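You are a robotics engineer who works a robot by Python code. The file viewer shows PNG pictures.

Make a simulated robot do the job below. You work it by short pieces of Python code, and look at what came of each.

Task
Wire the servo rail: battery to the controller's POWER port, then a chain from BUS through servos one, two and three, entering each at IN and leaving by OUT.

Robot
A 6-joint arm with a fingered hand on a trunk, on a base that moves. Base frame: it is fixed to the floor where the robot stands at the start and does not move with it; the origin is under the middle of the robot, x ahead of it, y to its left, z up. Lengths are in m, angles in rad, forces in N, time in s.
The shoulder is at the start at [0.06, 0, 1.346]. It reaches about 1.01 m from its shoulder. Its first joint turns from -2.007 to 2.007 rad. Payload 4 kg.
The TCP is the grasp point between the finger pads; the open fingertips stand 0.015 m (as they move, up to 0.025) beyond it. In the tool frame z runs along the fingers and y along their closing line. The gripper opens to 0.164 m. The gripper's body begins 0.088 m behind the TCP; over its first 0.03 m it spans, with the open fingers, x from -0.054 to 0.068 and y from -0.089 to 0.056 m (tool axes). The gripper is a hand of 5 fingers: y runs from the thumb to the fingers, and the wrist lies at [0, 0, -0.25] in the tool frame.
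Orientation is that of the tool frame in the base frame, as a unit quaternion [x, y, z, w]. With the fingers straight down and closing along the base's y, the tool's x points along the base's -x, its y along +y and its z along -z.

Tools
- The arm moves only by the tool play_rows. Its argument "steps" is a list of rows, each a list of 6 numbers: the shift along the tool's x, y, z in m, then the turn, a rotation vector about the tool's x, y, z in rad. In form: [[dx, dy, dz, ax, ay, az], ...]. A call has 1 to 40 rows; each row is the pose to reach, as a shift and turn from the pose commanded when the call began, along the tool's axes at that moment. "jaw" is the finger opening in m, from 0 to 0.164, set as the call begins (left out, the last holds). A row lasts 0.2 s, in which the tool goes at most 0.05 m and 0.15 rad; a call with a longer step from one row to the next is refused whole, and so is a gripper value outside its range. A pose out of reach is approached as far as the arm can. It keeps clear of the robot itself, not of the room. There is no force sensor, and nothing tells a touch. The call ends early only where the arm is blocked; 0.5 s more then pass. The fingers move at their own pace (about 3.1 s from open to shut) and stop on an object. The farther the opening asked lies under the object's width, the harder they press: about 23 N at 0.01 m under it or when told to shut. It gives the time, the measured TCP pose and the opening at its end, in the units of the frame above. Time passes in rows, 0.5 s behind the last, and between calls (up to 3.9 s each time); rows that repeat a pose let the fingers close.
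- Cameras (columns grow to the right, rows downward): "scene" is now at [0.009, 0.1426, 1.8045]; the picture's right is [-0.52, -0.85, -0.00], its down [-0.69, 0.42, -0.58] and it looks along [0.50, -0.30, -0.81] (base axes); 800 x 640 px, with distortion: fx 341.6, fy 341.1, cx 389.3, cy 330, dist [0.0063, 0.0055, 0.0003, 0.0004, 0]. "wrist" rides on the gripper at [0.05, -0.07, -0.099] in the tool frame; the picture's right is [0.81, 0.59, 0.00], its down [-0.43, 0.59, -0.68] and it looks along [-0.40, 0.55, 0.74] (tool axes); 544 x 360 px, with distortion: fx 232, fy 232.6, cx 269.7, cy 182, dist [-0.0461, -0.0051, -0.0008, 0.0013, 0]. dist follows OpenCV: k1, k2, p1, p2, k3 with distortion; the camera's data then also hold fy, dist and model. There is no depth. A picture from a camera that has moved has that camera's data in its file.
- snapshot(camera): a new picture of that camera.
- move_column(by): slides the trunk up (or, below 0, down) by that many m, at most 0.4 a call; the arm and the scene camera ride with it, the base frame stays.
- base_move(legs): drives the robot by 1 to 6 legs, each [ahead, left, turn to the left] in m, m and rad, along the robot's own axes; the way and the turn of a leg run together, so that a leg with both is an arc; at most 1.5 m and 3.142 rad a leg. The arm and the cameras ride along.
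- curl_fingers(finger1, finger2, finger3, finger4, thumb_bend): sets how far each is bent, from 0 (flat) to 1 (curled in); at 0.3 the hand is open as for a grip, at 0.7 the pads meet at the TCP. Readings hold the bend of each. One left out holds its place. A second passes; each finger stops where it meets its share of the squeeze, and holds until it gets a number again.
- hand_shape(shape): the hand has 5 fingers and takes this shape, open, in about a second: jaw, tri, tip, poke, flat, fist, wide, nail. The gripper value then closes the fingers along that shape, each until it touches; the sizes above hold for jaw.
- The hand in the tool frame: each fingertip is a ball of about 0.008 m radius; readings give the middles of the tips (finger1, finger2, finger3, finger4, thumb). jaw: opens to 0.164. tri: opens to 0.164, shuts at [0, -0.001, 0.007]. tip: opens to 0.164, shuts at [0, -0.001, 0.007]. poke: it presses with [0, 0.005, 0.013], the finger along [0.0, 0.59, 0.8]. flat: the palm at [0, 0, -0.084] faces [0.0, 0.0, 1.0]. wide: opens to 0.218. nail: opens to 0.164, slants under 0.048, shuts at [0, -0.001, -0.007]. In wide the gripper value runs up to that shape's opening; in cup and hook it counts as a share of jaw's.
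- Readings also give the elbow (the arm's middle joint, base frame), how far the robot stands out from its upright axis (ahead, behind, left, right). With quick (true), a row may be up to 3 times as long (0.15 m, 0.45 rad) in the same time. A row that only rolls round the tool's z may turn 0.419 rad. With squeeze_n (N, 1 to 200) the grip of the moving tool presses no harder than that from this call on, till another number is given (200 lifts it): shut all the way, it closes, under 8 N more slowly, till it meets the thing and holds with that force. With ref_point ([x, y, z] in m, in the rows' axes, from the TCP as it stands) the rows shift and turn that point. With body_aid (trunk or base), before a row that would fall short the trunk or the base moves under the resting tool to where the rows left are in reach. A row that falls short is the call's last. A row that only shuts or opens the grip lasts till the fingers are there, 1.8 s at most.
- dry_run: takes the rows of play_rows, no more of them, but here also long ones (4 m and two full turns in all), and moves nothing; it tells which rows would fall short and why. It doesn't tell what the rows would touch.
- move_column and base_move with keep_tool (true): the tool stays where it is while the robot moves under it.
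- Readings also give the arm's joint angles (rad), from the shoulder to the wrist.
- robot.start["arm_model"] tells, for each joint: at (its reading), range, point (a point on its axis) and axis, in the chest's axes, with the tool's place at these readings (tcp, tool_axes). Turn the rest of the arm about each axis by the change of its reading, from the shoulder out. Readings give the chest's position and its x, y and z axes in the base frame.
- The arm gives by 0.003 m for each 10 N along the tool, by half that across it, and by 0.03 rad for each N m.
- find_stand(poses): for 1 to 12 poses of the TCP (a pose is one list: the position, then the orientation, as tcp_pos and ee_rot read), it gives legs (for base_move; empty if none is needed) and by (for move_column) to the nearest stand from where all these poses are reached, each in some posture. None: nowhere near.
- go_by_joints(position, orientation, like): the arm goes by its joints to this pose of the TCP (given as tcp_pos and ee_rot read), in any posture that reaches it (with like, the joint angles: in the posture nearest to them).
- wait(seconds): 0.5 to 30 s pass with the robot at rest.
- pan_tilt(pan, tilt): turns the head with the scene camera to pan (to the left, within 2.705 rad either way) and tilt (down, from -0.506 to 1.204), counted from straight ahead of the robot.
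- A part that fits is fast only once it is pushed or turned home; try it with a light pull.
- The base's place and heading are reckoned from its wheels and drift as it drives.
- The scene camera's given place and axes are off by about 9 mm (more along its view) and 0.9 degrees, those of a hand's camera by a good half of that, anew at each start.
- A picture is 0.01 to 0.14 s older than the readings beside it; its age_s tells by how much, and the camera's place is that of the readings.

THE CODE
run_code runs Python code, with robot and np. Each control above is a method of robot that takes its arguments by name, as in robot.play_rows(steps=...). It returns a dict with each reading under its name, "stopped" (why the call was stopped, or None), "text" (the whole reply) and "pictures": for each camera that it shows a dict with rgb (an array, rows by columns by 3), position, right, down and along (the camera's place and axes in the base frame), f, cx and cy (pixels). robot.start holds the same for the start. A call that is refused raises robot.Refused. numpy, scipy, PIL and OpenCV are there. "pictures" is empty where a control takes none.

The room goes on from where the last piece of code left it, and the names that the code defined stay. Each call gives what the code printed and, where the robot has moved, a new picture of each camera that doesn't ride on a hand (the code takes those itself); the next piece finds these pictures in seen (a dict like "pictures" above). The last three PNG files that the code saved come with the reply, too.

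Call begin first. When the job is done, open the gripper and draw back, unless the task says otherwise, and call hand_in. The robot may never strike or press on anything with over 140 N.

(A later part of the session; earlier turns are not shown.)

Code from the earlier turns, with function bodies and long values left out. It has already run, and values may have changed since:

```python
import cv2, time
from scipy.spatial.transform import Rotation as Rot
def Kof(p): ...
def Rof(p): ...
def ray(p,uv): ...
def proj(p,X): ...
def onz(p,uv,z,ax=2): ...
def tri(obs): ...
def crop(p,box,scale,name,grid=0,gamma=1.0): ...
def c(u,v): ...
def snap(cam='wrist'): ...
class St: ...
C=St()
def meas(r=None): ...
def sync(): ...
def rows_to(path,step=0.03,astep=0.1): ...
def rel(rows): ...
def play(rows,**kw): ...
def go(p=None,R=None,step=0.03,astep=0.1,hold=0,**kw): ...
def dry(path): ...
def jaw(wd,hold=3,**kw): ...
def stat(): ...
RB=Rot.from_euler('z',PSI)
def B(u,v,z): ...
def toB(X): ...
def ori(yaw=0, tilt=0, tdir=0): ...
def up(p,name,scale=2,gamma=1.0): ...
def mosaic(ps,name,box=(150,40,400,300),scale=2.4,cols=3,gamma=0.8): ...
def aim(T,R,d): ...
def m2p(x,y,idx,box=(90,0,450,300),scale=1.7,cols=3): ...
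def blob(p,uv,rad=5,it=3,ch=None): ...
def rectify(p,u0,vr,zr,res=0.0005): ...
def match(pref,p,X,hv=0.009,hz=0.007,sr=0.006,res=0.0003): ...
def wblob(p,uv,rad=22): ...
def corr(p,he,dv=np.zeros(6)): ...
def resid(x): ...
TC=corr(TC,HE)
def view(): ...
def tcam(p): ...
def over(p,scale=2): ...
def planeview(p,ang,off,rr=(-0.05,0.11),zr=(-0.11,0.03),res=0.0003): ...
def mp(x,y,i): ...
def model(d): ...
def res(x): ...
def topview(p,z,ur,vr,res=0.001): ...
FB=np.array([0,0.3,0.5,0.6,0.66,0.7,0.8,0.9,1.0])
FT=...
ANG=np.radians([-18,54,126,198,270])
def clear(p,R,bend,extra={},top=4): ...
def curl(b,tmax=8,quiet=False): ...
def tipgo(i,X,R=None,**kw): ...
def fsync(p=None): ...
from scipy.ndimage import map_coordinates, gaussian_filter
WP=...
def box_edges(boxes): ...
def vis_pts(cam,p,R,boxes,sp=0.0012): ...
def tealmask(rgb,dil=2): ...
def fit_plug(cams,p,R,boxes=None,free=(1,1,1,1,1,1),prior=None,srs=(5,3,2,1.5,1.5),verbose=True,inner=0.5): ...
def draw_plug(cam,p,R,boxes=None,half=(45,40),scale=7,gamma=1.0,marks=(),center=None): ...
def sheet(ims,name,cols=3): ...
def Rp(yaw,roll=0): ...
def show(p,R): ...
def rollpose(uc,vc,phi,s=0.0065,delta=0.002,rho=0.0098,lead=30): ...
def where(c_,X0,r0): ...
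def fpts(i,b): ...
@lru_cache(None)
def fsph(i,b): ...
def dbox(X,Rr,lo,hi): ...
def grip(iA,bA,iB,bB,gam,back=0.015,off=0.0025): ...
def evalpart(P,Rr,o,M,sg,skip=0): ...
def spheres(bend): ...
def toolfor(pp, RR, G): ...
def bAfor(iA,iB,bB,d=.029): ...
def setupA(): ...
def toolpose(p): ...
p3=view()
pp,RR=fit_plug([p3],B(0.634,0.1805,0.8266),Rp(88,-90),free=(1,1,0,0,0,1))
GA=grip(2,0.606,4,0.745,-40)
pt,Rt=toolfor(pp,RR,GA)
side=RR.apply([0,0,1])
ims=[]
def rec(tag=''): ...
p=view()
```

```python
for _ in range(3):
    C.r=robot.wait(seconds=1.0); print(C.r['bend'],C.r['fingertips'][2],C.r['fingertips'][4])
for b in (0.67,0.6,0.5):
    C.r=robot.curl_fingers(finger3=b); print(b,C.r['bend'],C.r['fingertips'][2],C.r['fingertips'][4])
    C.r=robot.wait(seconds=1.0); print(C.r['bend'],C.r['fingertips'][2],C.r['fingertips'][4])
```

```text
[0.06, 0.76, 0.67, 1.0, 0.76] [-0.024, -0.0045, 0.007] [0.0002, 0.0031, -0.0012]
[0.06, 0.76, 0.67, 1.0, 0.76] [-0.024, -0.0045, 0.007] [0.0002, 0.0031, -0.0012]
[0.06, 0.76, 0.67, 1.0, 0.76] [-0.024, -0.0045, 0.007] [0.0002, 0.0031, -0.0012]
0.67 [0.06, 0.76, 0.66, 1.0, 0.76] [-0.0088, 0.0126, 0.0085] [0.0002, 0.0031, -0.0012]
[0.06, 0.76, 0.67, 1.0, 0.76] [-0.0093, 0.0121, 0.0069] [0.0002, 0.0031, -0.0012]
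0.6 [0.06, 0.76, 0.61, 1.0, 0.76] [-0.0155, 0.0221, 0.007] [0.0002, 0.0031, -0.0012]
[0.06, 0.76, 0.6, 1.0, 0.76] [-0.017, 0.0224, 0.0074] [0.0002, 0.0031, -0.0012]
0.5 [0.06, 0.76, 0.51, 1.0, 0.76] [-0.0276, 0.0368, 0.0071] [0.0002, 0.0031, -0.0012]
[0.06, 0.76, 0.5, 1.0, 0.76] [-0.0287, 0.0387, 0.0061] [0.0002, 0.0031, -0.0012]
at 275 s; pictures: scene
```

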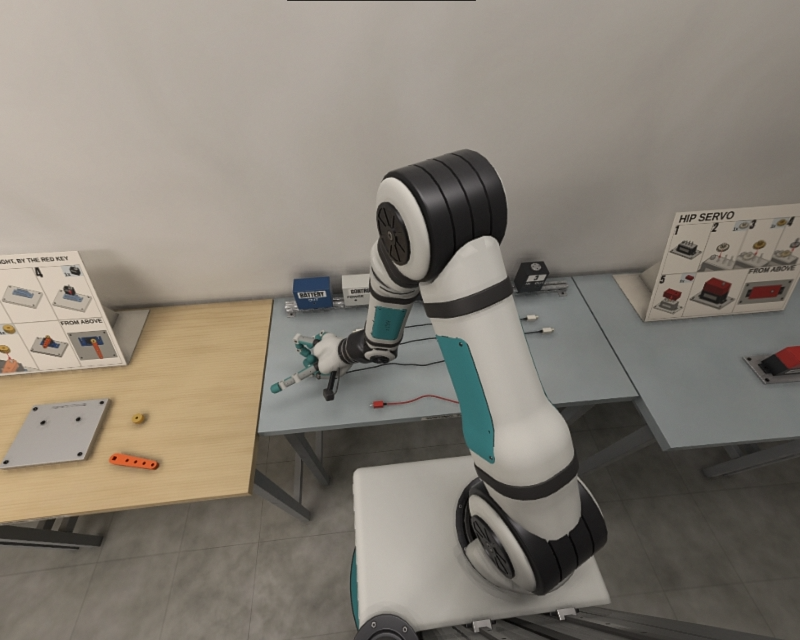

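```python
curl([None,None,0.60,None,0.70])
p=view(); pp,RR=fit_plug([p],B(0.6366,0.1826,0.8266),Rp(86,-90),free=(1,1,0,0,0,1),srs=(8,5,3,2,1.5)); show(pp,RR)
GA=grip(2,0.617,4,0.72,-55)
print('eps',np.degrees(np.arcsin(-GA[1][2,2])))
pt,Rt=toolfor(pp,RR,GA)
go(pt+B(0,-0.03,0.025),Rt,hold=2); p=fsync()
pp,RR=fit_plug([p],pp,RR,free=(1,1,0,0,0,1)); show(pp,RR); ims=[draw_plug(p,pp,RR,scale=5)]
pt,Rt=toolfor(pp,RR,GA)
go(pt+[0,0,0.02],Rt)
def tipsz(p): return (p['pt']+p['Rt'].apply(p['tips'][[2,4]]))[:,2]
for dz in (0.006,0.003,0.002):
    go(pt+[0,0,dz],Rt,hold=1); p=rec(dz); print(tipsz(p),(C.p+C.R.apply(p['tips'][[2,4]]))[:,2])
sheet(ims,'a.png',4)
```

```text
t 276.8 bend [0.06, 0.76, 0.6, 1.0, 0.71] tips [[0.1108, -0.0361, -0.0098], [0.0159, 0.023, -0.0322], [-0.0165, 0.0235, 0.0073], [0.02, 0.0067, -0.0477], [-0.0004, -0.0049, 0.0042]]
fit n 32 rms px 0.46 sd [ 0.2744  0.1991 26.9346]
plug at [0.6422 0.1798 0.8266] yaw,pitch,roll [ 77.6   0.  -90. ]
eps 5.018748666663724
fit n 12 rms px 0.05 sd [ 2.1217  9.8185 29.6514]
plug at [0.6404 0.1801 0.8266] yaw,pitch,roll [ 83.6   0.  -90. ]
0.006 t 279.8 err [ 0.4 -0.2  0.8] bend [0.06, 0.76, 0.6, 1.0, 0.71] [-0.0165, 0.0235, 0.0073] [-0.0006, -0.001, 0.0003]
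[0.8358 0.84  ] [0.8352 0.8395]
0.003 t 280.7 err [ 2.4 -0.5  2.5] bend [0.06, 0.76, 0.6, 1.0, 0.81] [-0.0165, 0.0235, 0.0073] [-0.0006, 0.0006, 0.0035]
[0.8347 0.8368] [0.8322 0.8344]
0.002 t 281.6 err [1.9 1.6 3.4] bend [0.06, 0.76, 0.6, 1.0, 0.78] [-0.0165, 0.0235, 0.0073] [0.0002, -0.002, -0.0011]
[0.8344 0.8398] [0.8312 0.8366]
at 282 s; pictures: scene, a.png
```

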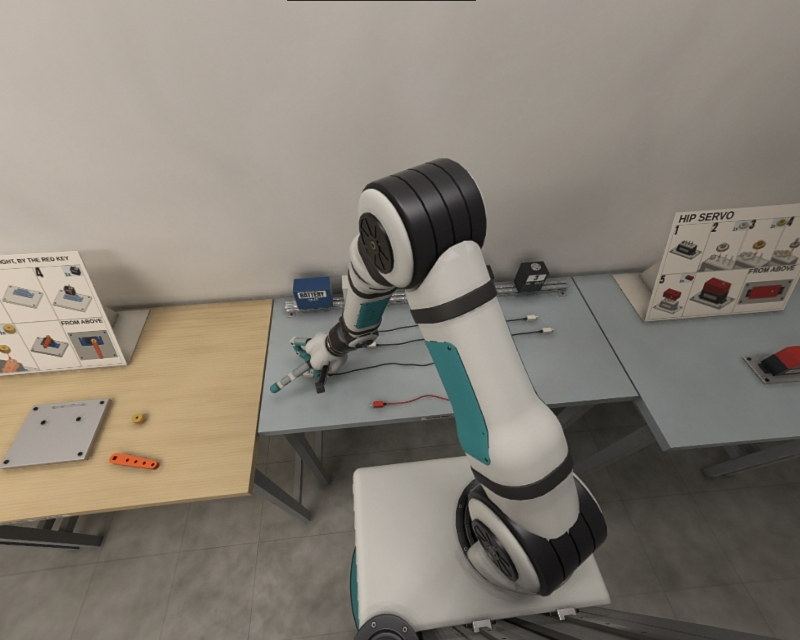

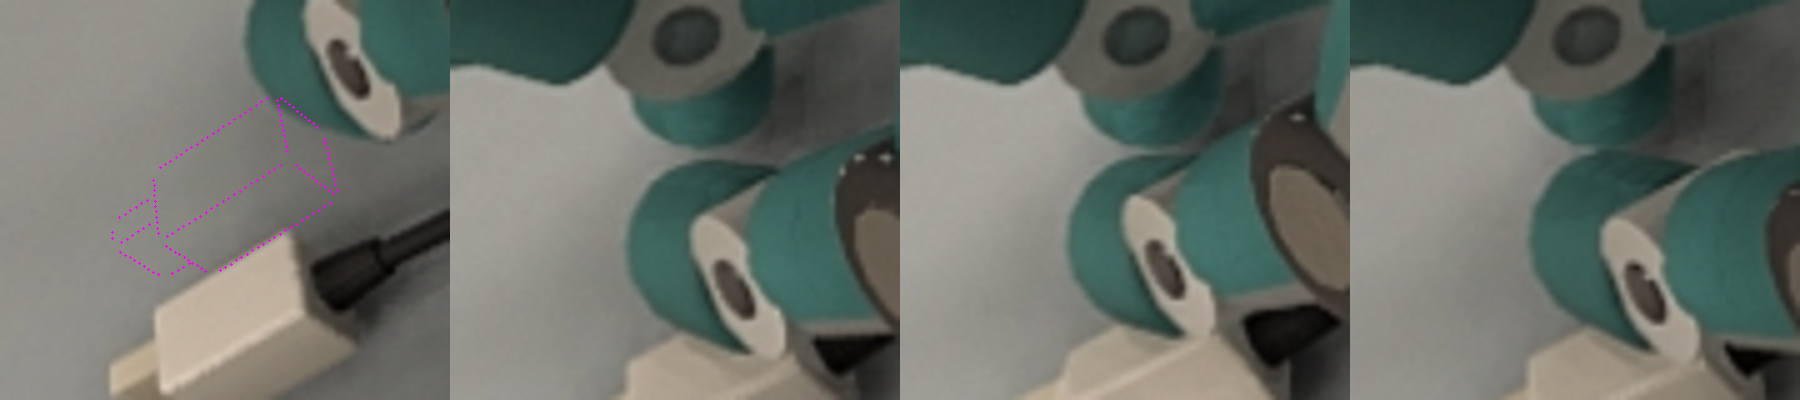

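```python
go(C.p+[0,0,0.03]); curl([None,None,0.60,None,0.70])
def plugmask(rgb,red=False):
    a=rgb.astype(float); s=(a[...,0]-a[...,2])/(a.sum(2)/3+1)
    if red: return np.clip(((a[...,0]-a[...,1])/(a[...,0]+1)-0.2)/0.2,0,1)
    return np.clip((s-0.07)/0.06,0,1)*(a.mean(2)>70)*(a[...,0]-a[...,1]<45)
def sil(cam,p,R,boxes,shape=(360,544)):
    m=np.zeros(shape,np.uint8)
    for lo,hi in boxes:
        c=np.array([[x,y,z] for x in (lo[0],hi[0]) for y in (lo[1],hi[1]) for z in (lo[2],hi[2])])
        cv2.fillConvexPoly(m,cv2.convexHull(np.round(proj(cam,p+R.apply(c))*8).astype(np.int32)),1,shift=3)
    return m
def find_plug(cam,p,yaw,roll=-90,rad=45,dy=30,boxes=None,red=False,z=None):
    boxes=boxes or WP; M=plugmask(cam['rgb'],red).astype(np.float32); best=None
    p=np.array(p,float)
    for it in range(2):
        best=None
        for y in np.arange(yaw-dy,yaw+dy+1,6):
            R=Rp(y,roll); m=sil(cam,p,R,boxes); c=proj(cam,p); ring=cv2.dilate(m,np.ones((7,7),np.uint8))-m
            ys,xs=np.nonzero(m+ring); x0,x1,y0,y1=xs.min(),xs.max()+1,ys.min(),ys.max()+1
            T=(m/m.sum()-0.6*ring/ring.sum())[y0:y1,x0:x1].astype(np.float32)
            Mp=cv2.copyMakeBorder(M,rad,rad,rad,rad,cv2.BORDER_CONSTANT)[y0:y1+2*rad,x0:x1+2*rad]
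            cc=cv2.matchTemplate(Mp,T,cv2.TM_CCORR); j,i=np.unravel_index(cc.argmax(),cc.shape)
            if best is None or cc.max()>best[0]: best=(cc.max(),c+[i-rad,j-rad],y)
        p=onz(cam,best[1],p[2]); yaw=best[2]; rad=6; dy=12
    pp,RR=fit_plug([cam],p,Rp(yaw,roll),boxes=boxes,free=(1,1,0,0,0,1),srs=(3,2,1.5,1.5))
    print('score %.2f'%best[0]); show(pp,RR); assert best[0]>0.55,'plug not found'
    return pp,RR
go(C.p+B(-0.015,-0.03,0),hold=2); p=fsync()
pp,RR=find_plug(p,B(0.62,0.18,0.8266),85)
sheet([draw_plug(p,pp,RR,scale=5),cv2.resize(np.dstack([plugmask(p['rgb'])*255]*3).astype(np.uint8)[::-1,::-1],(450,400))],'a.png',2)
```

```text
t 285.4 bend [0.06, 0.76, 0.6, 1.0, 0.7] tips [[0.1108, -0.0361, -0.0098], [0.0159, 0.023, -0.0322], [-0.0165, 0.0235, 0.0073], [0.02, 0.0067, -0.0477], [-0.001, -0.004, 0.0035]]
fit n 108 rms px 0.21 sd [0.097  0.1148 6.3248]
score 0.83
plug at [0.6144 0.1836 0.8266] yaw,pitch,roll [ 83.2   0.  -90. ]
at 286 s; pictures: scene, a.png
```

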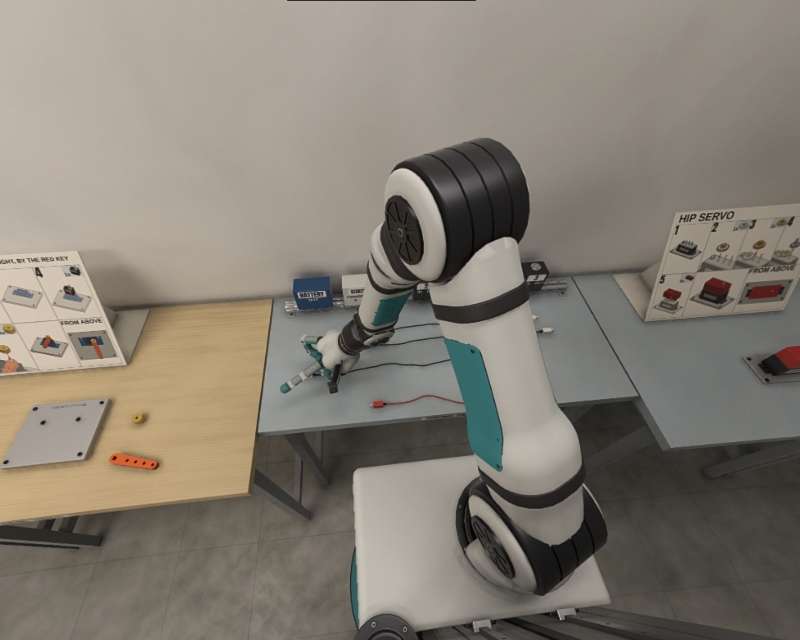

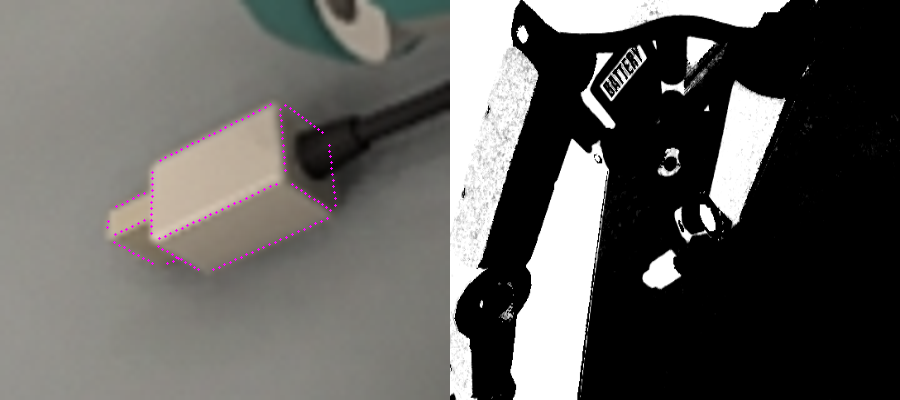

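```python
curl([None,None,0.59,None,0.66])
GA=grip(2,0.625,4,0.705,-55)
pt,Rt=toolfor(pp,RR,GA)
print('open tips in plug frame',((np.array(C.r['fingertips'])[[2,4]]-GA[0])@GA[1]*1e3).round(1))
go(pt+[0,0,0.022],Rt); ims=[]
for dz in (0.008,0.004,0.003):
    go(pt+[0,0,dz],Rt,hold=1); p=rec(dz); print(tipsz(p),(C.p+C.R.apply(p['tips'][[2,4]]))[:,2])
sheet(ims,'a.png',3)
```

```text
t 288.0 bend [0.06, 0.76, 0.59, 1.0, 0.67] tips [[0.1108, -0.0361, -0.0098], [0.0159, 0.023, -0.0322], [-0.0186, 0.0238, 0.0074], [0.02, 0.0067, -0.0477], [0.0002, -0.0133, 0.0037]]
open tips in plug frame [[-16.4  -1.2 -21.1]
 [-18.7  -3.   20.6]]
0.008 t 289.6 err [-1.1  1.  -0.9] bend [0.06, 0.76, 0.59, 1.0, 0.67] [-0.0186, 0.0238, 0.0074] [0.0002, -0.0133, 0.0037]
[0.8349 0.8368] [0.8358 0.8376]
0.004 t 290.2 err [-1.4  1.6 -1.6] bend [0.06, 0.76, 0.59, 1.0, 0.67] [-0.0186, 0.0238, 0.0074] [0.0002, -0.0133, 0.0037]
[0.83  0.832] [0.8318 0.8336]
0.003 t 290.7 err [-0.7  0.9 -1.1] bend [0.06, 0.76, 0.59, 1.0, 0.67] [-0.0186, 0.0238, 0.0074] [0.0002, -0.0133, 0.0037]
[0.8298 0.8318] [0.8308 0.8326]
at 291 s; pictures: scene, a.png
```

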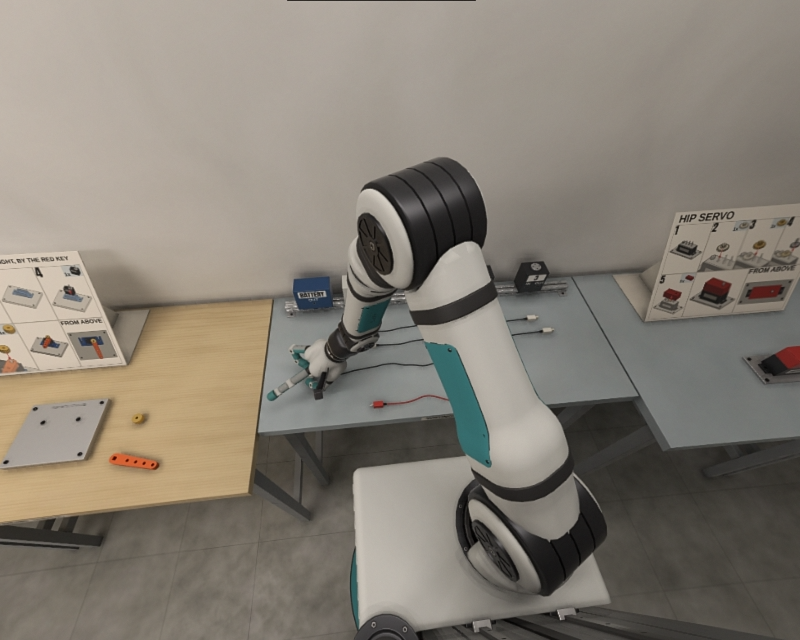

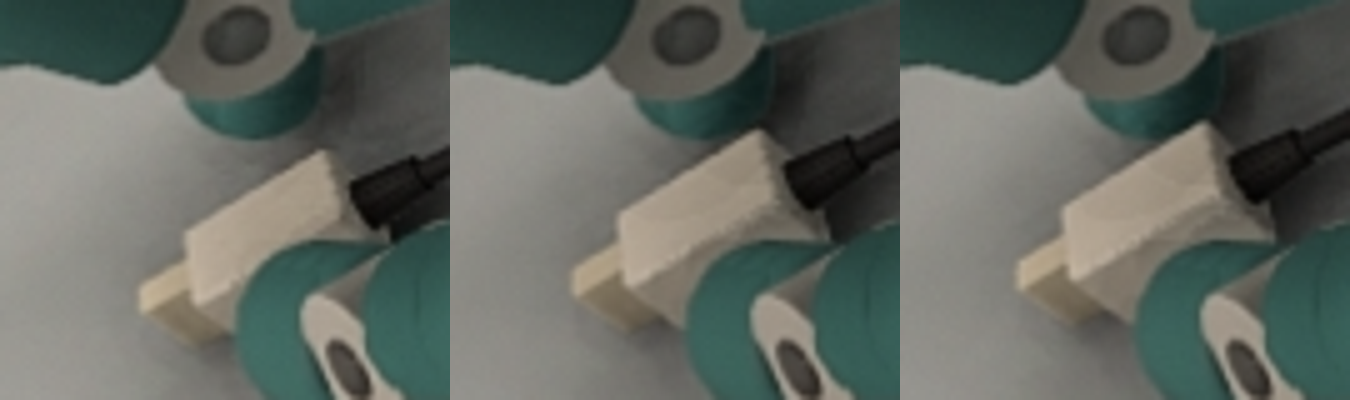

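```python
ims=[]
go(pt+[0,0,0.002],Rt,hold=1); p=rec('low'); print(tipsz(p))
C.r=robot.curl_fingers(finger3=0.70,thumb_bend=0.75); p=rec(); print(tipsz(p))
C.r=robot.wait(seconds=1.5); p=rec(); print(tipsz(p))
sheet(ims,'a.png',3)
```

```text
low t 291.2 err [-1.3  1.4 -0.4] bend [0.06, 0.76, 0.59, 1.0, 0.67] [-0.0177, 0.0251, 0.0071] [0.0002, -0.0133, 0.0037]
[0.8309 0.8318]
 t 292.5 err [-1.6  1.4  0. ] bend [0.06, 0.76, 0.59, 1.0, 0.79] [-0.0151, 0.0241, 0.0086] [0.0001, 0.006, -0.0051]
[0.8311 0.8448]
 t 294.0 err [-1.3  1.3 -0.4] bend [0.06, 0.76, 0.61, 1.0, 0.78] [-0.0139, 0.0214, 0.008] [-0.0002, 0.0, -0.0012]
[0.831  0.8393]
at 294 s; pictures: scene, a.png
```

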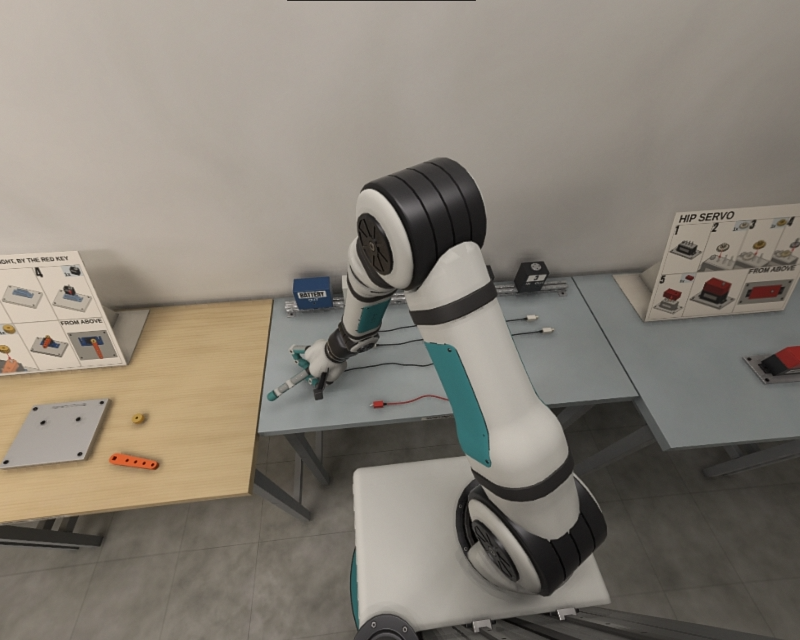

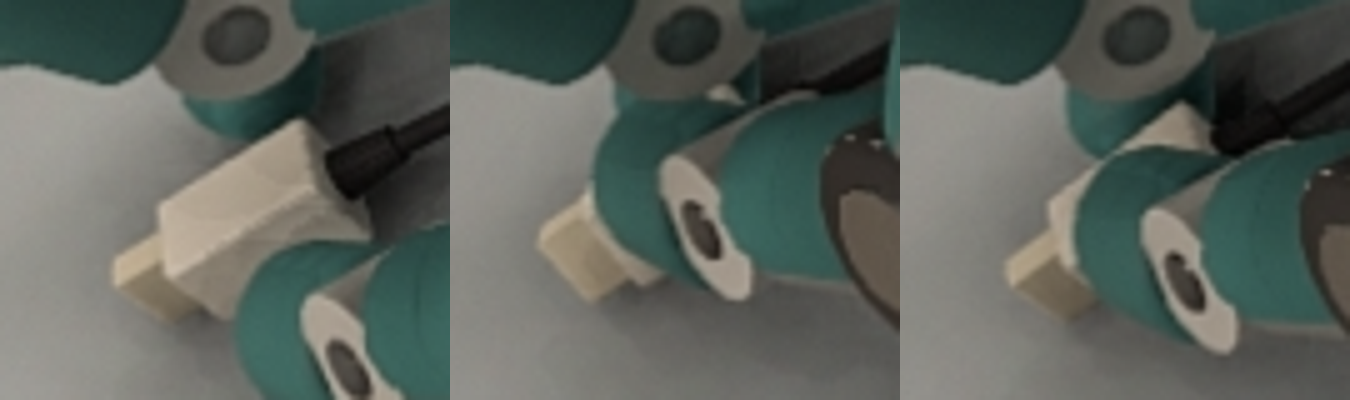

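```python
curl([None,None,0.58,None,0.62],tmax=1); go(C.p+[0,0,0.025]); curl([None,None,0.55,None,0.55]); curl([None,None,0.63,None,0.63])
GS=grip(2,0.663,4,0.663,-55)
print('open tips in plug frame',((np.array(C.r['fingertips'])[[2,4]]-GS[0])@GS[1]*1e3).round(1))
pt,Rt=toolfor(pp,RR,GS)
go(pt+B(0,-0.03,0.025),Rt,hold=2); p=fsync()
pp,RR=find_plug(p,pp,83,rad=25); ims=[draw_plug(p,pp,RR,scale=5)]
pt,Rt=toolfor(pp,RR,GS); go(pt+[0,0,0.022],Rt)
for dz in (0.008,0.003,0.002):
    go(pt+[0,0,dz],Rt,hold=1); p=rec(dz); print(tipsz(p),(C.p+C.R.apply(p['tips'][[2,4]]))[:,2])
sheet(ims,'a.png',4)
```

```text
t 296.2 bend [0.06, 0.76, 0.57, 1.0, 0.59] tips [[0.1108, -0.0361, -0.0098], [0.0159, 0.023, -0.0322], [-0.0189, 0.0266, 0.0081], [0.02, 0.0067, -0.0477], [0.0004, -0.0271, 0.0027]]
t 298.5 bend [0.06, 0.76, 0.55, 1.0, 0.55] tips [[0.1108, -0.0361, -0.0098], [0.0159, 0.023, -0.0322], [-0.023, 0.0308, 0.0072], [0.02, 0.0067, -0.0477], [-0.0003, -0.0364, 0.0049]]
t 300.2 bend [0.06, 0.76, 0.63, 1.0, 0.63] tips [[0.1108, -0.0361, -0.0098], [0.0159, 0.023, -0.0322], [-0.0128, 0.0173, 0.0063], [0.02, 0.0067, -0.0477], [-0.0005, -0.0207, 0.0048]]
open tips in plug frame [[-17.1  -1.9 -20.4]
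 [-18.   -3.1  19.5]]
fit n 99 rms px 0.26 sd [0.1036 0.1199 7.6242]
score 0.87
plug at [0.6165 0.1848 0.8266] yaw,pitch,roll [ 86.2   0.  -90. ]
0.008 t 302.8 err [ 1.3  1.  -0.2] bend [0.06, 0.76, 0.63, 1.0, 0.63] [-0.0128, 0.0173, 0.0063] [-0.0005, -0.0207, 0.0048]
[0.836  0.8371] [0.8365 0.8377]
0.003 t 303.2 err [1.5 0.5 0. ] bend [0.06, 0.76, 0.63, 1.0, 0.63] [-0.0128, 0.0173, 0.0063] [-0.0005, -0.0207, 0.0048]
[0.8315 0.8326] [0.8315 0.8327]
0.002 t 303.7 err [-0.7  0.4  0. ] bend [0.06, 0.76, 0.63, 1.0, 0.63] [-0.0128, 0.0173, 0.0063] [-0.0005, -0.0207, 0.0048]
[0.8308 0.8319] [0.8305 0.8317]
at 304 s; pictures: scene, a.png
```

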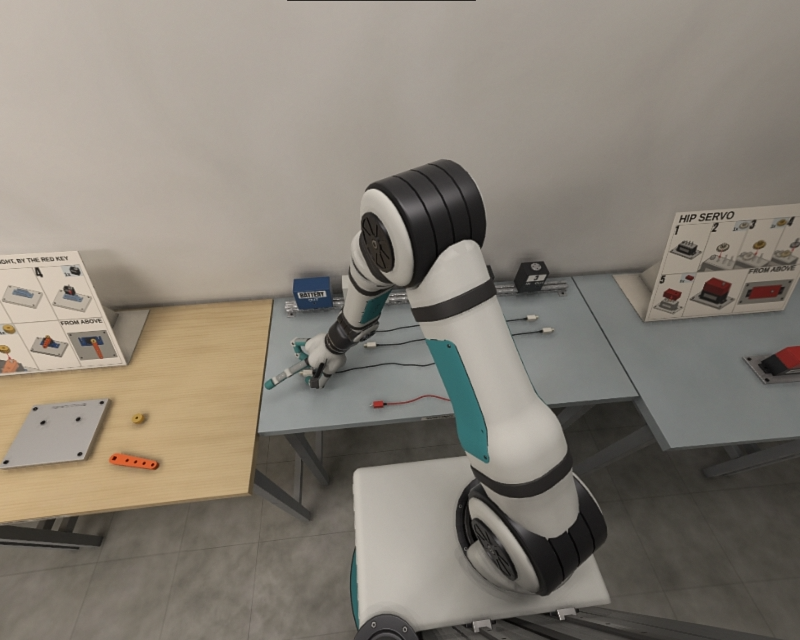

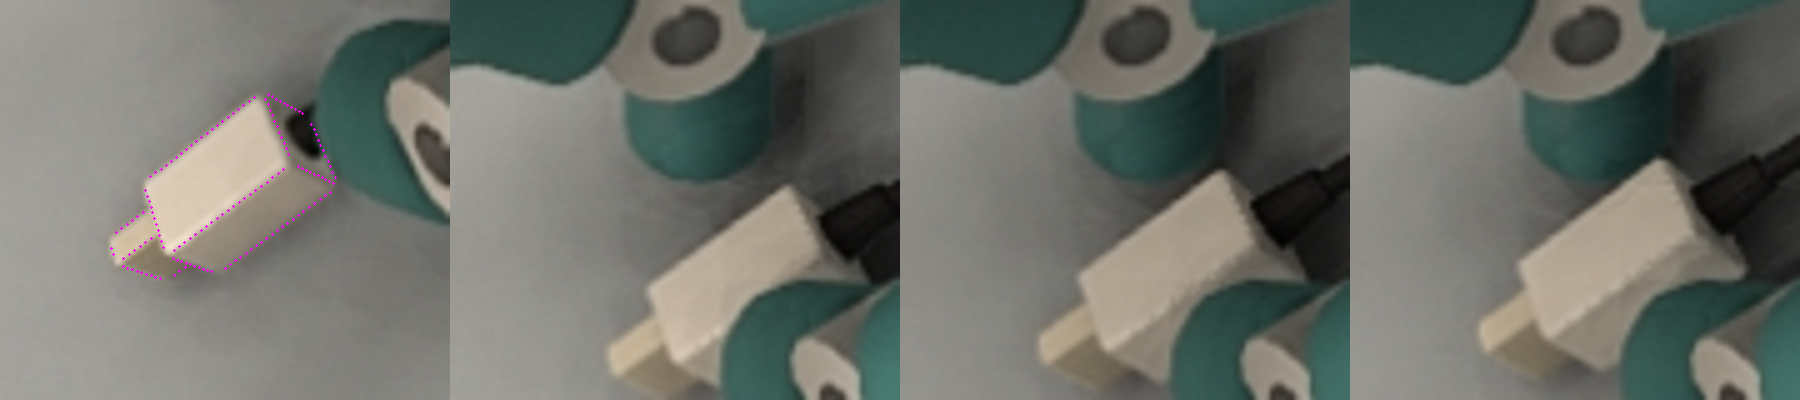

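```python
ims=[]; ps=[]
def inhand(p,G,prior=(.003,.003,.003,.15,.15,.15),**kw):
    o,Rr=fit_plug([tcam(p)],G[0],Rot.from_matrix(G[1]),prior=prior,**kw); return o,Rr.as_matrix()
Gm=(p['Rt'].inv().apply(pp-p['pt']),(p['Rt'].inv()*RR).as_matrix())
for dz in (0.001,0.0,-0.001):
    go(pt+[0,0,dz],Rt,hold=1); p=rec(dz); ps.append(p); print(tipsz(p),(C.p+C.R.apply(p['tips'][[2,4]]))[:,2])
    Gm=inhand(p,Gm,prior=(.003,.003,.003,.02,.02,.02)); print('tips in plug frame',((p['tips'][[2,4]]-Gm[0])@Gm[1]*1e3).round(1).tolist())
sheet(ims,'a.png',3)
```

```text
0.001 t 304.6 err [-0.1  0.6 -0.2] bend [0.06, 0.76, 0.64, 1.0, 0.63] [-0.0118, 0.017, 0.0067] [-0.0005, -0.0207, 0.0048]
[0.8295 0.8305] [0.8297 0.8307]
fit n 92 rms px 0.19 sd [ 0.2049  0.3775  0.5715  9.3464 12.5015 12.6147]
tips in plug frame [[-16.7, -3.9, -18.9], [-18.3, -5.4, 20.5]]
0.0 t 305.5 err [ 0.2  0.6 -0.9] bend [0.06, 0.76, 0.63, 1.0, 0.63] [-0.0137, 0.0198, 0.0048] [-0.0005, -0.0207, 0.0048]
[0.8292 0.8291] [0.8297 0.8297]
fit n 91 rms px 0.21 sd [ 0.2216  0.4384  0.6505  9.079  11.5368 10.9156]
tips in plug frame [[-18.0, -3.6, -21.6], [-17.8, -4.3, 21.0]]
-0.001 t 306.4 err [ 0.  -0.1  0.7] bend [0.06, 0.76, 0.64, 1.0, 0.63] [-0.0104, 0.0186, 0.0064] [-0.0005, -0.0207, 0.0048]
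[0.8296 0.8292] [0.8289 0.8287]
fit n 87 rms px 0.17 sd [ 0.1938  0.349   0.5235  8.8743 11.9897 10.8957]
tips in plug frame [[-15.4, -4.0, -19.5], [-18.5, -4.4, 21.0]]
at 306 s; pictures: scene, a.png
```

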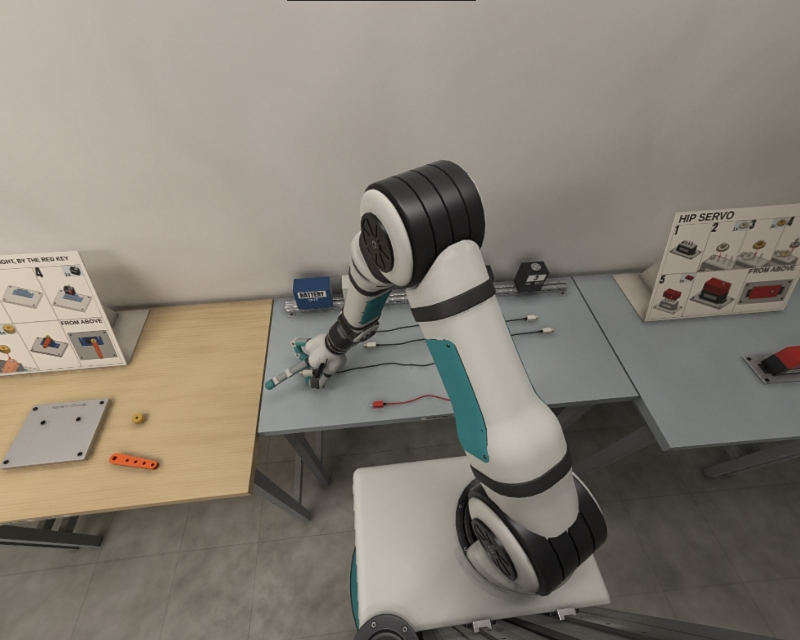

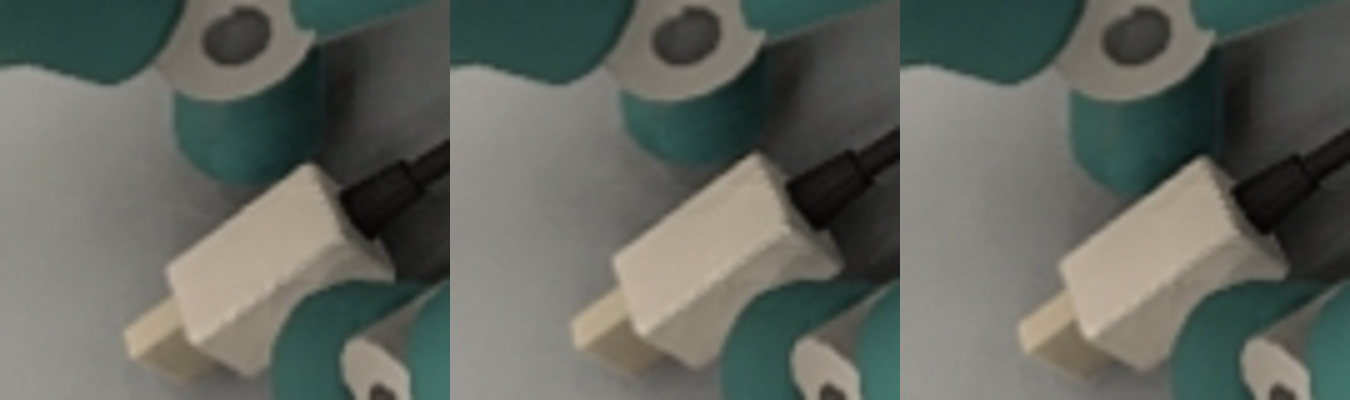

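```python
ims=[]
go(pt+[0,0,0.0012],Rt,hold=1,squeeze_n=10); p=rec('low')
C.r=robot.curl_fingers(finger3=0.70,thumb_bend=0.70)
def rec2(tag=''):
    global Gm
    p=rec(tag); Gm=inhand(p,Gm,verbose=False); 
    print('    tips in plug frame',((p['tips'][[2,4]]-Gm[0])@Gm[1]*1e3).round(1).tolist(),'dist %.1f'%(1e3*np.linalg.norm(p['tips'][2]-p['tips'][4])),'ypr',(RB.inv()*p['Rt']*Rot.from_matrix(Gm[1])).as_euler('ZYX',degrees=True).round(1)); return p
p=rec2()
C.r=robot.wait(seconds=1.5); p=rec2()
C.r=robot.wait(seconds=1.5); p=rec2()
sheet(ims,'a.png',4)
```

```text
low t 307.3 err [ 0.8 -1.   1.3] bend [0.06, 0.76, 0.64, 1.0, 0.63] [-0.0127, 0.0148, 0.0064] [-0.0008, -0.0175, 0.0019]
 t 308.6 err [-0.3  0.3  1.5] bend [0.06, 0.76, 0.65, 1.0, 0.7] [-0.0085, 0.0139, 0.0094] [-0.0002, -0.0093, 0.0071]
    tips in plug frame [[-14.3, -3.0, -12.2], [-15.8, -5.2, 12.5]] dist 24.7 ypr [ 85.    0.8 -89.9]
 t 310.1 err [-0.3 -0.4  1.4] bend [0.06, 0.76, 0.64, 1.0, 0.72] [-0.0089, 0.0147, 0.0102] [-0.0004, -0.0071, 0.0064]
    tips in plug frame [[-15.4, -3.7, -11.0], [-15.7, -4.1, 12.7]] dist 23.7 ypr [ 88.6   0.4 -81.9]
 t 311.6 err [0.9 0.6 1. ] bend [0.06, 0.76, 0.64, 1.0, 0.7] [-0.009, 0.014, 0.0105] [0.0004, -0.0096, 0.0072]
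    tips in plug frame [[-15.5, -3.2, -11.5], [-15.2, -4.6, 14.1]] dist 25.6 ypr [ 88.6   0.  -85.1]
at 312 s; pictures: scene, a.png
```

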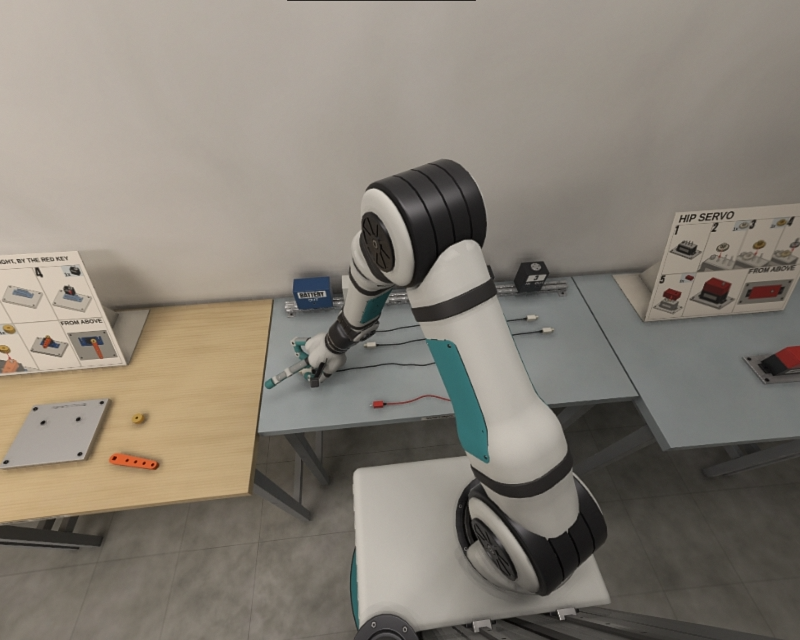

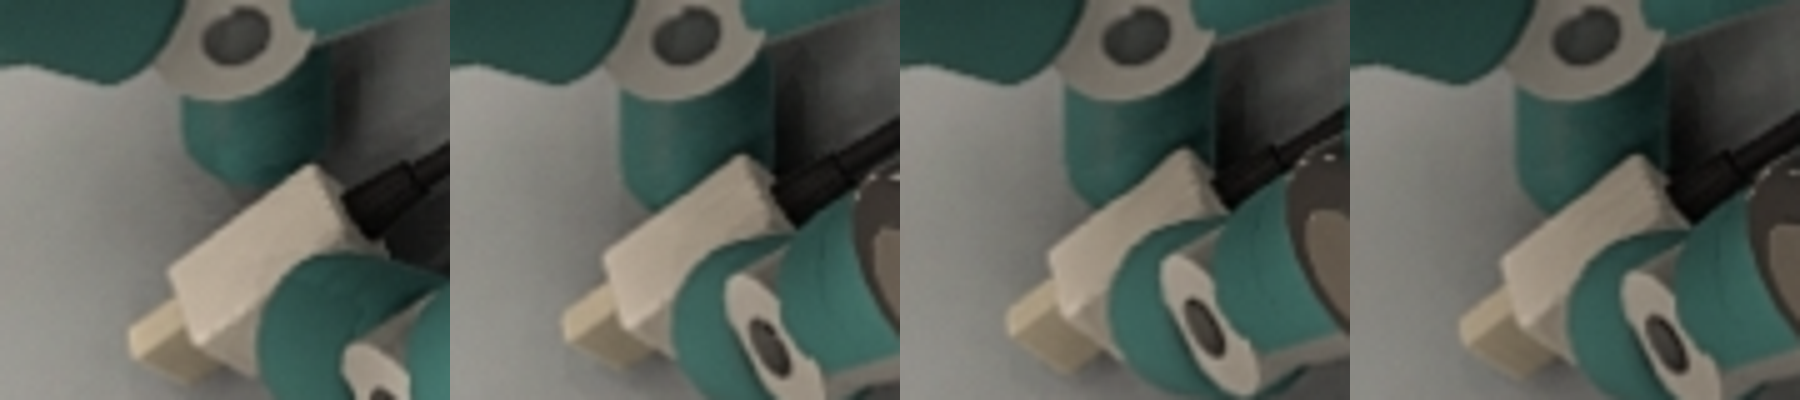

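```python
ims=[]
go(C.p+[0,0,0.008],step=0.004); p=rec2()
go(C.p+[0,0,0.03],step=0.01); p=rec2()
C.r=robot.wait(seconds=2); p=rec2()
sheet(ims,'a.png',3)
```

```text
t 313.0 err [-0.1  0.5 -0.4] bend [0.06, 0.76, 0.62, 1.0, 0.71] [-0.0134, 0.0155, 0.011] [-0.0004, -0.0063, 0.0048]
    tips in plug frame [[-16.5, -4.1, -12.2], [-16.2, -2.6, 13.9]] dist 26.1 ypr [ 85.8   2.6 -68.3]
 t 314.1 err [ 1.2  1.  -0.2] bend [0.06, 0.76, 0.62, 1.0, 0.71] [-0.0134, 0.0155, 0.011] [-0.0004, -0.0063, 0.0048]
    tips in plug frame [[-17.3, -5.0, -10.3], [-14.6, -3.5, 15.6]] dist 26.1 ypr [ 89.8  -2.5 -68.6]
 t 316.1 err [ 1.2  0.9 -0.5] bend [0.06, 0.76, 0.62, 1.0, 0.71] [-0.0134, 0.0155, 0.011] [-0.0004, -0.0063, 0.0048]
    tips in plug frame [[-17.5, -5.2, -9.8], [-14.2, 0.1, 15.6]] dist 26.1 ypr [ 91.5  -0.6 -59.7]
at 316 s; pictures: scene, a.png
```

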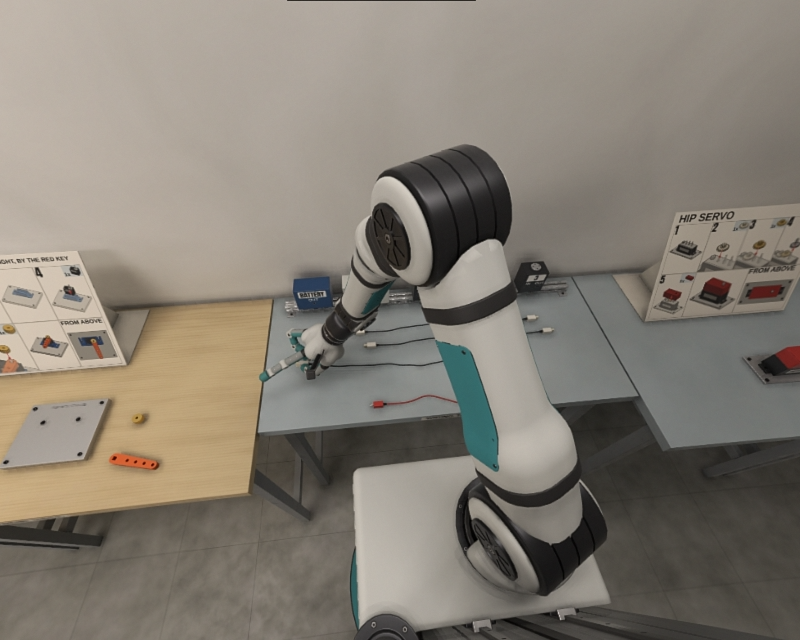

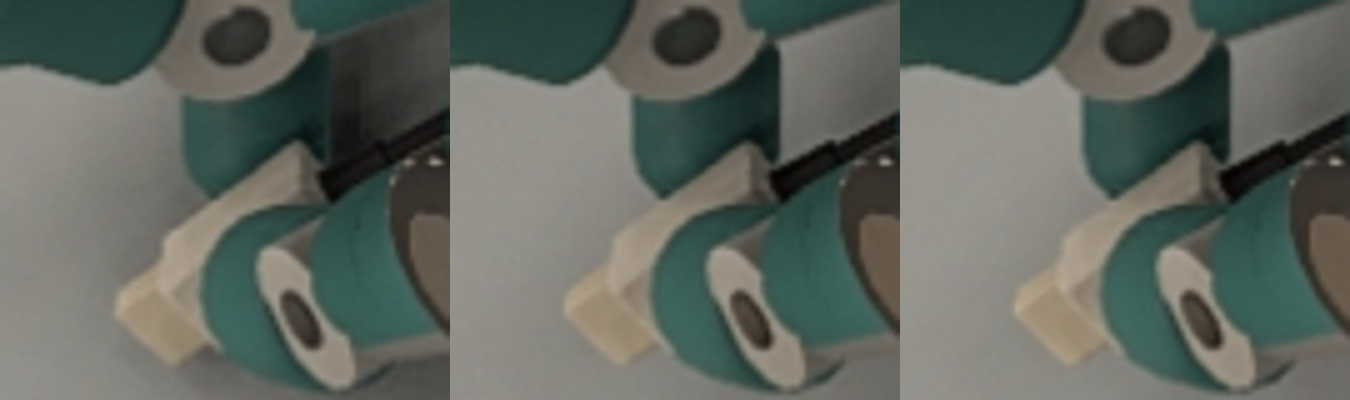

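```python
def occmask(p,idx=(4,),grow=1.25):
    m=np.zeros((360,544),np.uint8)
    for i in idx:
        t=p['tips'][i]; b=np.interp(-(t[:2]@[np.cos(ANG[i]),np.sin(ANG[i])]),-FT[:,4],FB); P,Rr=fsph(i,round(float(b),2)); P=P+(t-P[-1])*np.linspace(0,1,15)[:,None]
        for X,r_ in zip(P,Rr):
            uv=proj(TC,X); cv2.circle(m,tuple(int(round(a)) for a in uv),int(round(grow*r_*232/((X-TC['position'])@TC['along']))),1,-1)
    return m>0
def inhand(p,G,prior=(.003,.003,.003,.15,.15,.15),boxes=None,occ=(4,),**kw):
    c_=tcam(p); c_['occ']=occmask(p,occ)
    o,Rr=fit_plug([c_],G[0],Rot.from_matrix(G[1]),prior=prior,boxes=boxes,**kw); return o,Rr.as_matrix()
def drawG(p,G,**kw): return draw_plug(tcam(p),G[0],Rot.from_matrix(G[1]),**kw)
def plugw(p,G): return p['pt']+p['Rt'].apply(G[0]),p['Rt']*Rot.from_matrix(G[1])
Gm=inhand(p,Gm,srs=(3,2,1.5,1.5)); show(*plugw(p,Gm)); print(((p['tips'][[2,4]]-Gm[0])@Gm[1]*1e3).round(1).tolist())
ims=[drawG(p,Gm,scale=9,half=(35,35))]
S_before=snap('scene')
pw,Rw=plugw(p,Gm)
pt2,Rt2=toolfor(B(0.62,0.17,0.885),Rp(88,0),Gm)
print(toB(Rt2.apply([0,0,1])),clear(pt2,Rt2,[0.0,'H',0.62,1.0,0.71]))
dry(rows_to([(pt2,Rt2)],0.03,0.1))
sheet(ims,'a.png',1)
```

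```text
fit n 40 rms px 0.35 sd [ 0.6259  1.3487  2.0071 41.6613 30.8372 30.8521]
plug at [0.6228 0.1856 0.8653] yaw,pitch,roll [ 92.1   2.4 -51.9]
[[-16.6, -5.0, -11.7], [-13.6, 3.6, 12.8]]
[-0.5671  0.6264 -0.5348] [(36.7, 'finger3.1', 'bench'), (69.1, 'thumb_bend.2', 'bench'), (70.0, 'wrist', 'ctl'), (70.2, 'finger2.1', 'bench')]
every row is in reach
fingertips at the last pose, as now bent (base frame): [[0.658, 0.17, 0.986], [0.675, 0.088, 0.908], [0.636, 0.096, 0.874], [0.672, 0.08, 0.928], [0.628, 0.1, 0.898]]
at 316 s; pictures: scene, a.png
```

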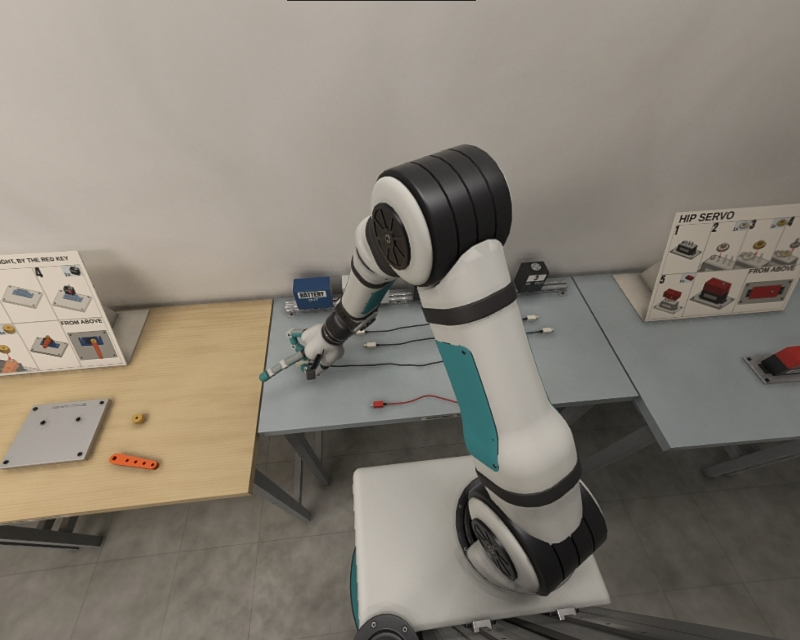

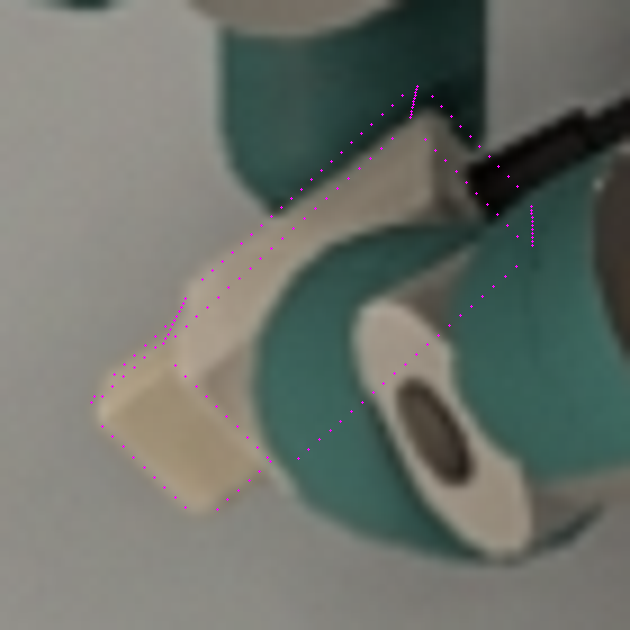

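```python
_teal=tealmask
def tealmask(rgb,dil=2): return np.zeros(rgb.shape[:2],bool)
def occ2(p,idx=(4,)):
    m=(occmask(p,idx,1.4)&_teal(p['rgb'],0))|occmask(p,idx,0.95)
    m=cv2.morphologyEx(m.astype(np.uint8),cv2.MORPH_CLOSE,np.ones((5,5),np.uint8))
    return cv2.dilate(m,np.ones((3,3),np.uint8))>0
def support(cam,p,R,boxes):
    g=gaussian_filter(cam['rgb'].astype(float),(0.6,0.6,0)); P,D,S=vis_pts(cam,p,R,boxes); uv=proj(cam,p+R.apply(P)); t=proj(cam,p+R.apply(P+D*1e-4))-uv; t/=np.linalg.norm(t,axis=1)[:,None]; n=np.c_[-t[:,1],t[:,0]]
    f=lambda Q: np.stack([map_coordinates(g[...,k],[Q[:,1],Q[:,0]],order=1) for k in range(3)],-1)
    dr=f(uv+.5*n)-f(uv-.5*n); mag=np.sqrt(dr.mean(1)**2+4*(dr[:,0]-dr[:,2])**2); qi=np.round(uv).astype(int); ok=~cam['occ'][qi[:,1],qi[:,0]]
    return np.sqrt(mag[ok]).sum()/(ok.sum()+10)
def inhand(p,G,prior=(.003,.003,.003,.2,.2,.2),boxes=None,occ=(4,),n=8,spread=1.0,verbose=True):
    boxes=boxes or WP; c_=tcam(p); c_['occ']=occ2(p,occ); rng=np.random.default_rng(0); best=[]
    for k in range(n):
        d=rng.normal(size=6)*[.001,.001,.001,.1,.1,.1]*(k>0)*spread; R0=Rot.from_rotvec(d[3:])*Rot.from_matrix(G[1])
        o0=G[0]+G[1]@[-.008,0,0]+d[:3]-R0.apply([-.008,0,0])
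        try: o,Rr=fit_plug([c_],o0,R0,prior=prior,boxes=boxes,srs=(3,2,1.5,1.2),verbose=False)
        except Exception as e: continue
        best.append((support(c_,o,Rr,boxes),k,o,Rr))
    best.sort(key=lambda t:-t[0])
    if verbose:
        for s,k,o,Rr in best[:3]: print('   sup %.2f'%s,(o*1e3).round(1),(RB.inv()*p['Rt']*Rr).as_euler('ZYX',degrees=True).round(1))
    return best[0][2],best[0][3].as_matrix()
G0=(GS[0]+[0,0.002,0.002],(Rot.from_matrix(GS[1])*Rot.from_euler('x',20,degrees=True)).as_matrix())
Gm=inhand(p,G0,n=14); print(((p['tips'][[2,4]]-Gm[0])@Gm[1]*1e3).round(1).tolist())
ims=[drawG(p,Gm,scale=9,half=(35,35))]
pt2,Rt2=toolfor(B(0.62,0.17,0.885),Rp(88,0),Gm)
print(toB(Rt2.apply([0,0,1])),clear(pt2,Rt2,[0.0,'H',0.62,1.0,0.71]))
go(pt2,Rt2,astep=0.08,hold=2); stat(); p=view(); print(C.r['fingertips'])
Gm=inhand(p,Gm); ims.append(drawG(p,Gm,scale=9,half=(35,35)))
sheet(ims,'a.png',2)
S_after=snap('scene')
sheet([np.array(crop(s_,(280,300,580,420),5,None)) for s_ in (S_before,S_after)],'b.png',1)
```

```text
sup 3.60 [ 3.4  7.8 20.5] [ 92.9  -7.7 -71.5]
   sup 3.56 [ 4.   7.2 19.7] [ 82.9   3.5 -68.5]
   sup 3.54 [ 4.   7.2 19.7] [ 82.9   3.5 -68.6]
[[-17.7, -5.6, -9.3], [-12.9, -5.1, 16.4]]
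[-0.8048  0.4842 -0.3432] [(6.9, 'wrist', 'ctl'), (12.2, 'wrist', 'wall'), (20.2, 'wrist', 'bat'), (30.7, 'finger3.0', 'bench')]
t 319.1 tcp [0.6365 0.1018 0.8905] err mm [-6.8405  5.1707 -7.1667] rot err [ 0.0001 -0.3541 -0.0089] w 0.1007 q [-0.328, 1.005, 0.0, 1.436, 0.768, 1.405, -0.058]
[[0.1108, -0.0361, -0.0098], [0.0159, 0.023, -0.0322], [-0.0134, 0.0155, 0.011], [0.02, 0.0067, -0.0477], [-0.0004, -0.0063, 0.0048]]
   sup 3.76 [ 3.5  8.1 20.4] [ 88.   -3.2 -16.1]
   sup 3.76 [ 3.4  8.2 20.6] [ 87.8  -4.8 -16.3]
   sup 3.76 [ 3.4  8.2 20.5] [ 87.8  -4.5 -16.2]
at 319 s; pictures: scene, a.png, b.png
```

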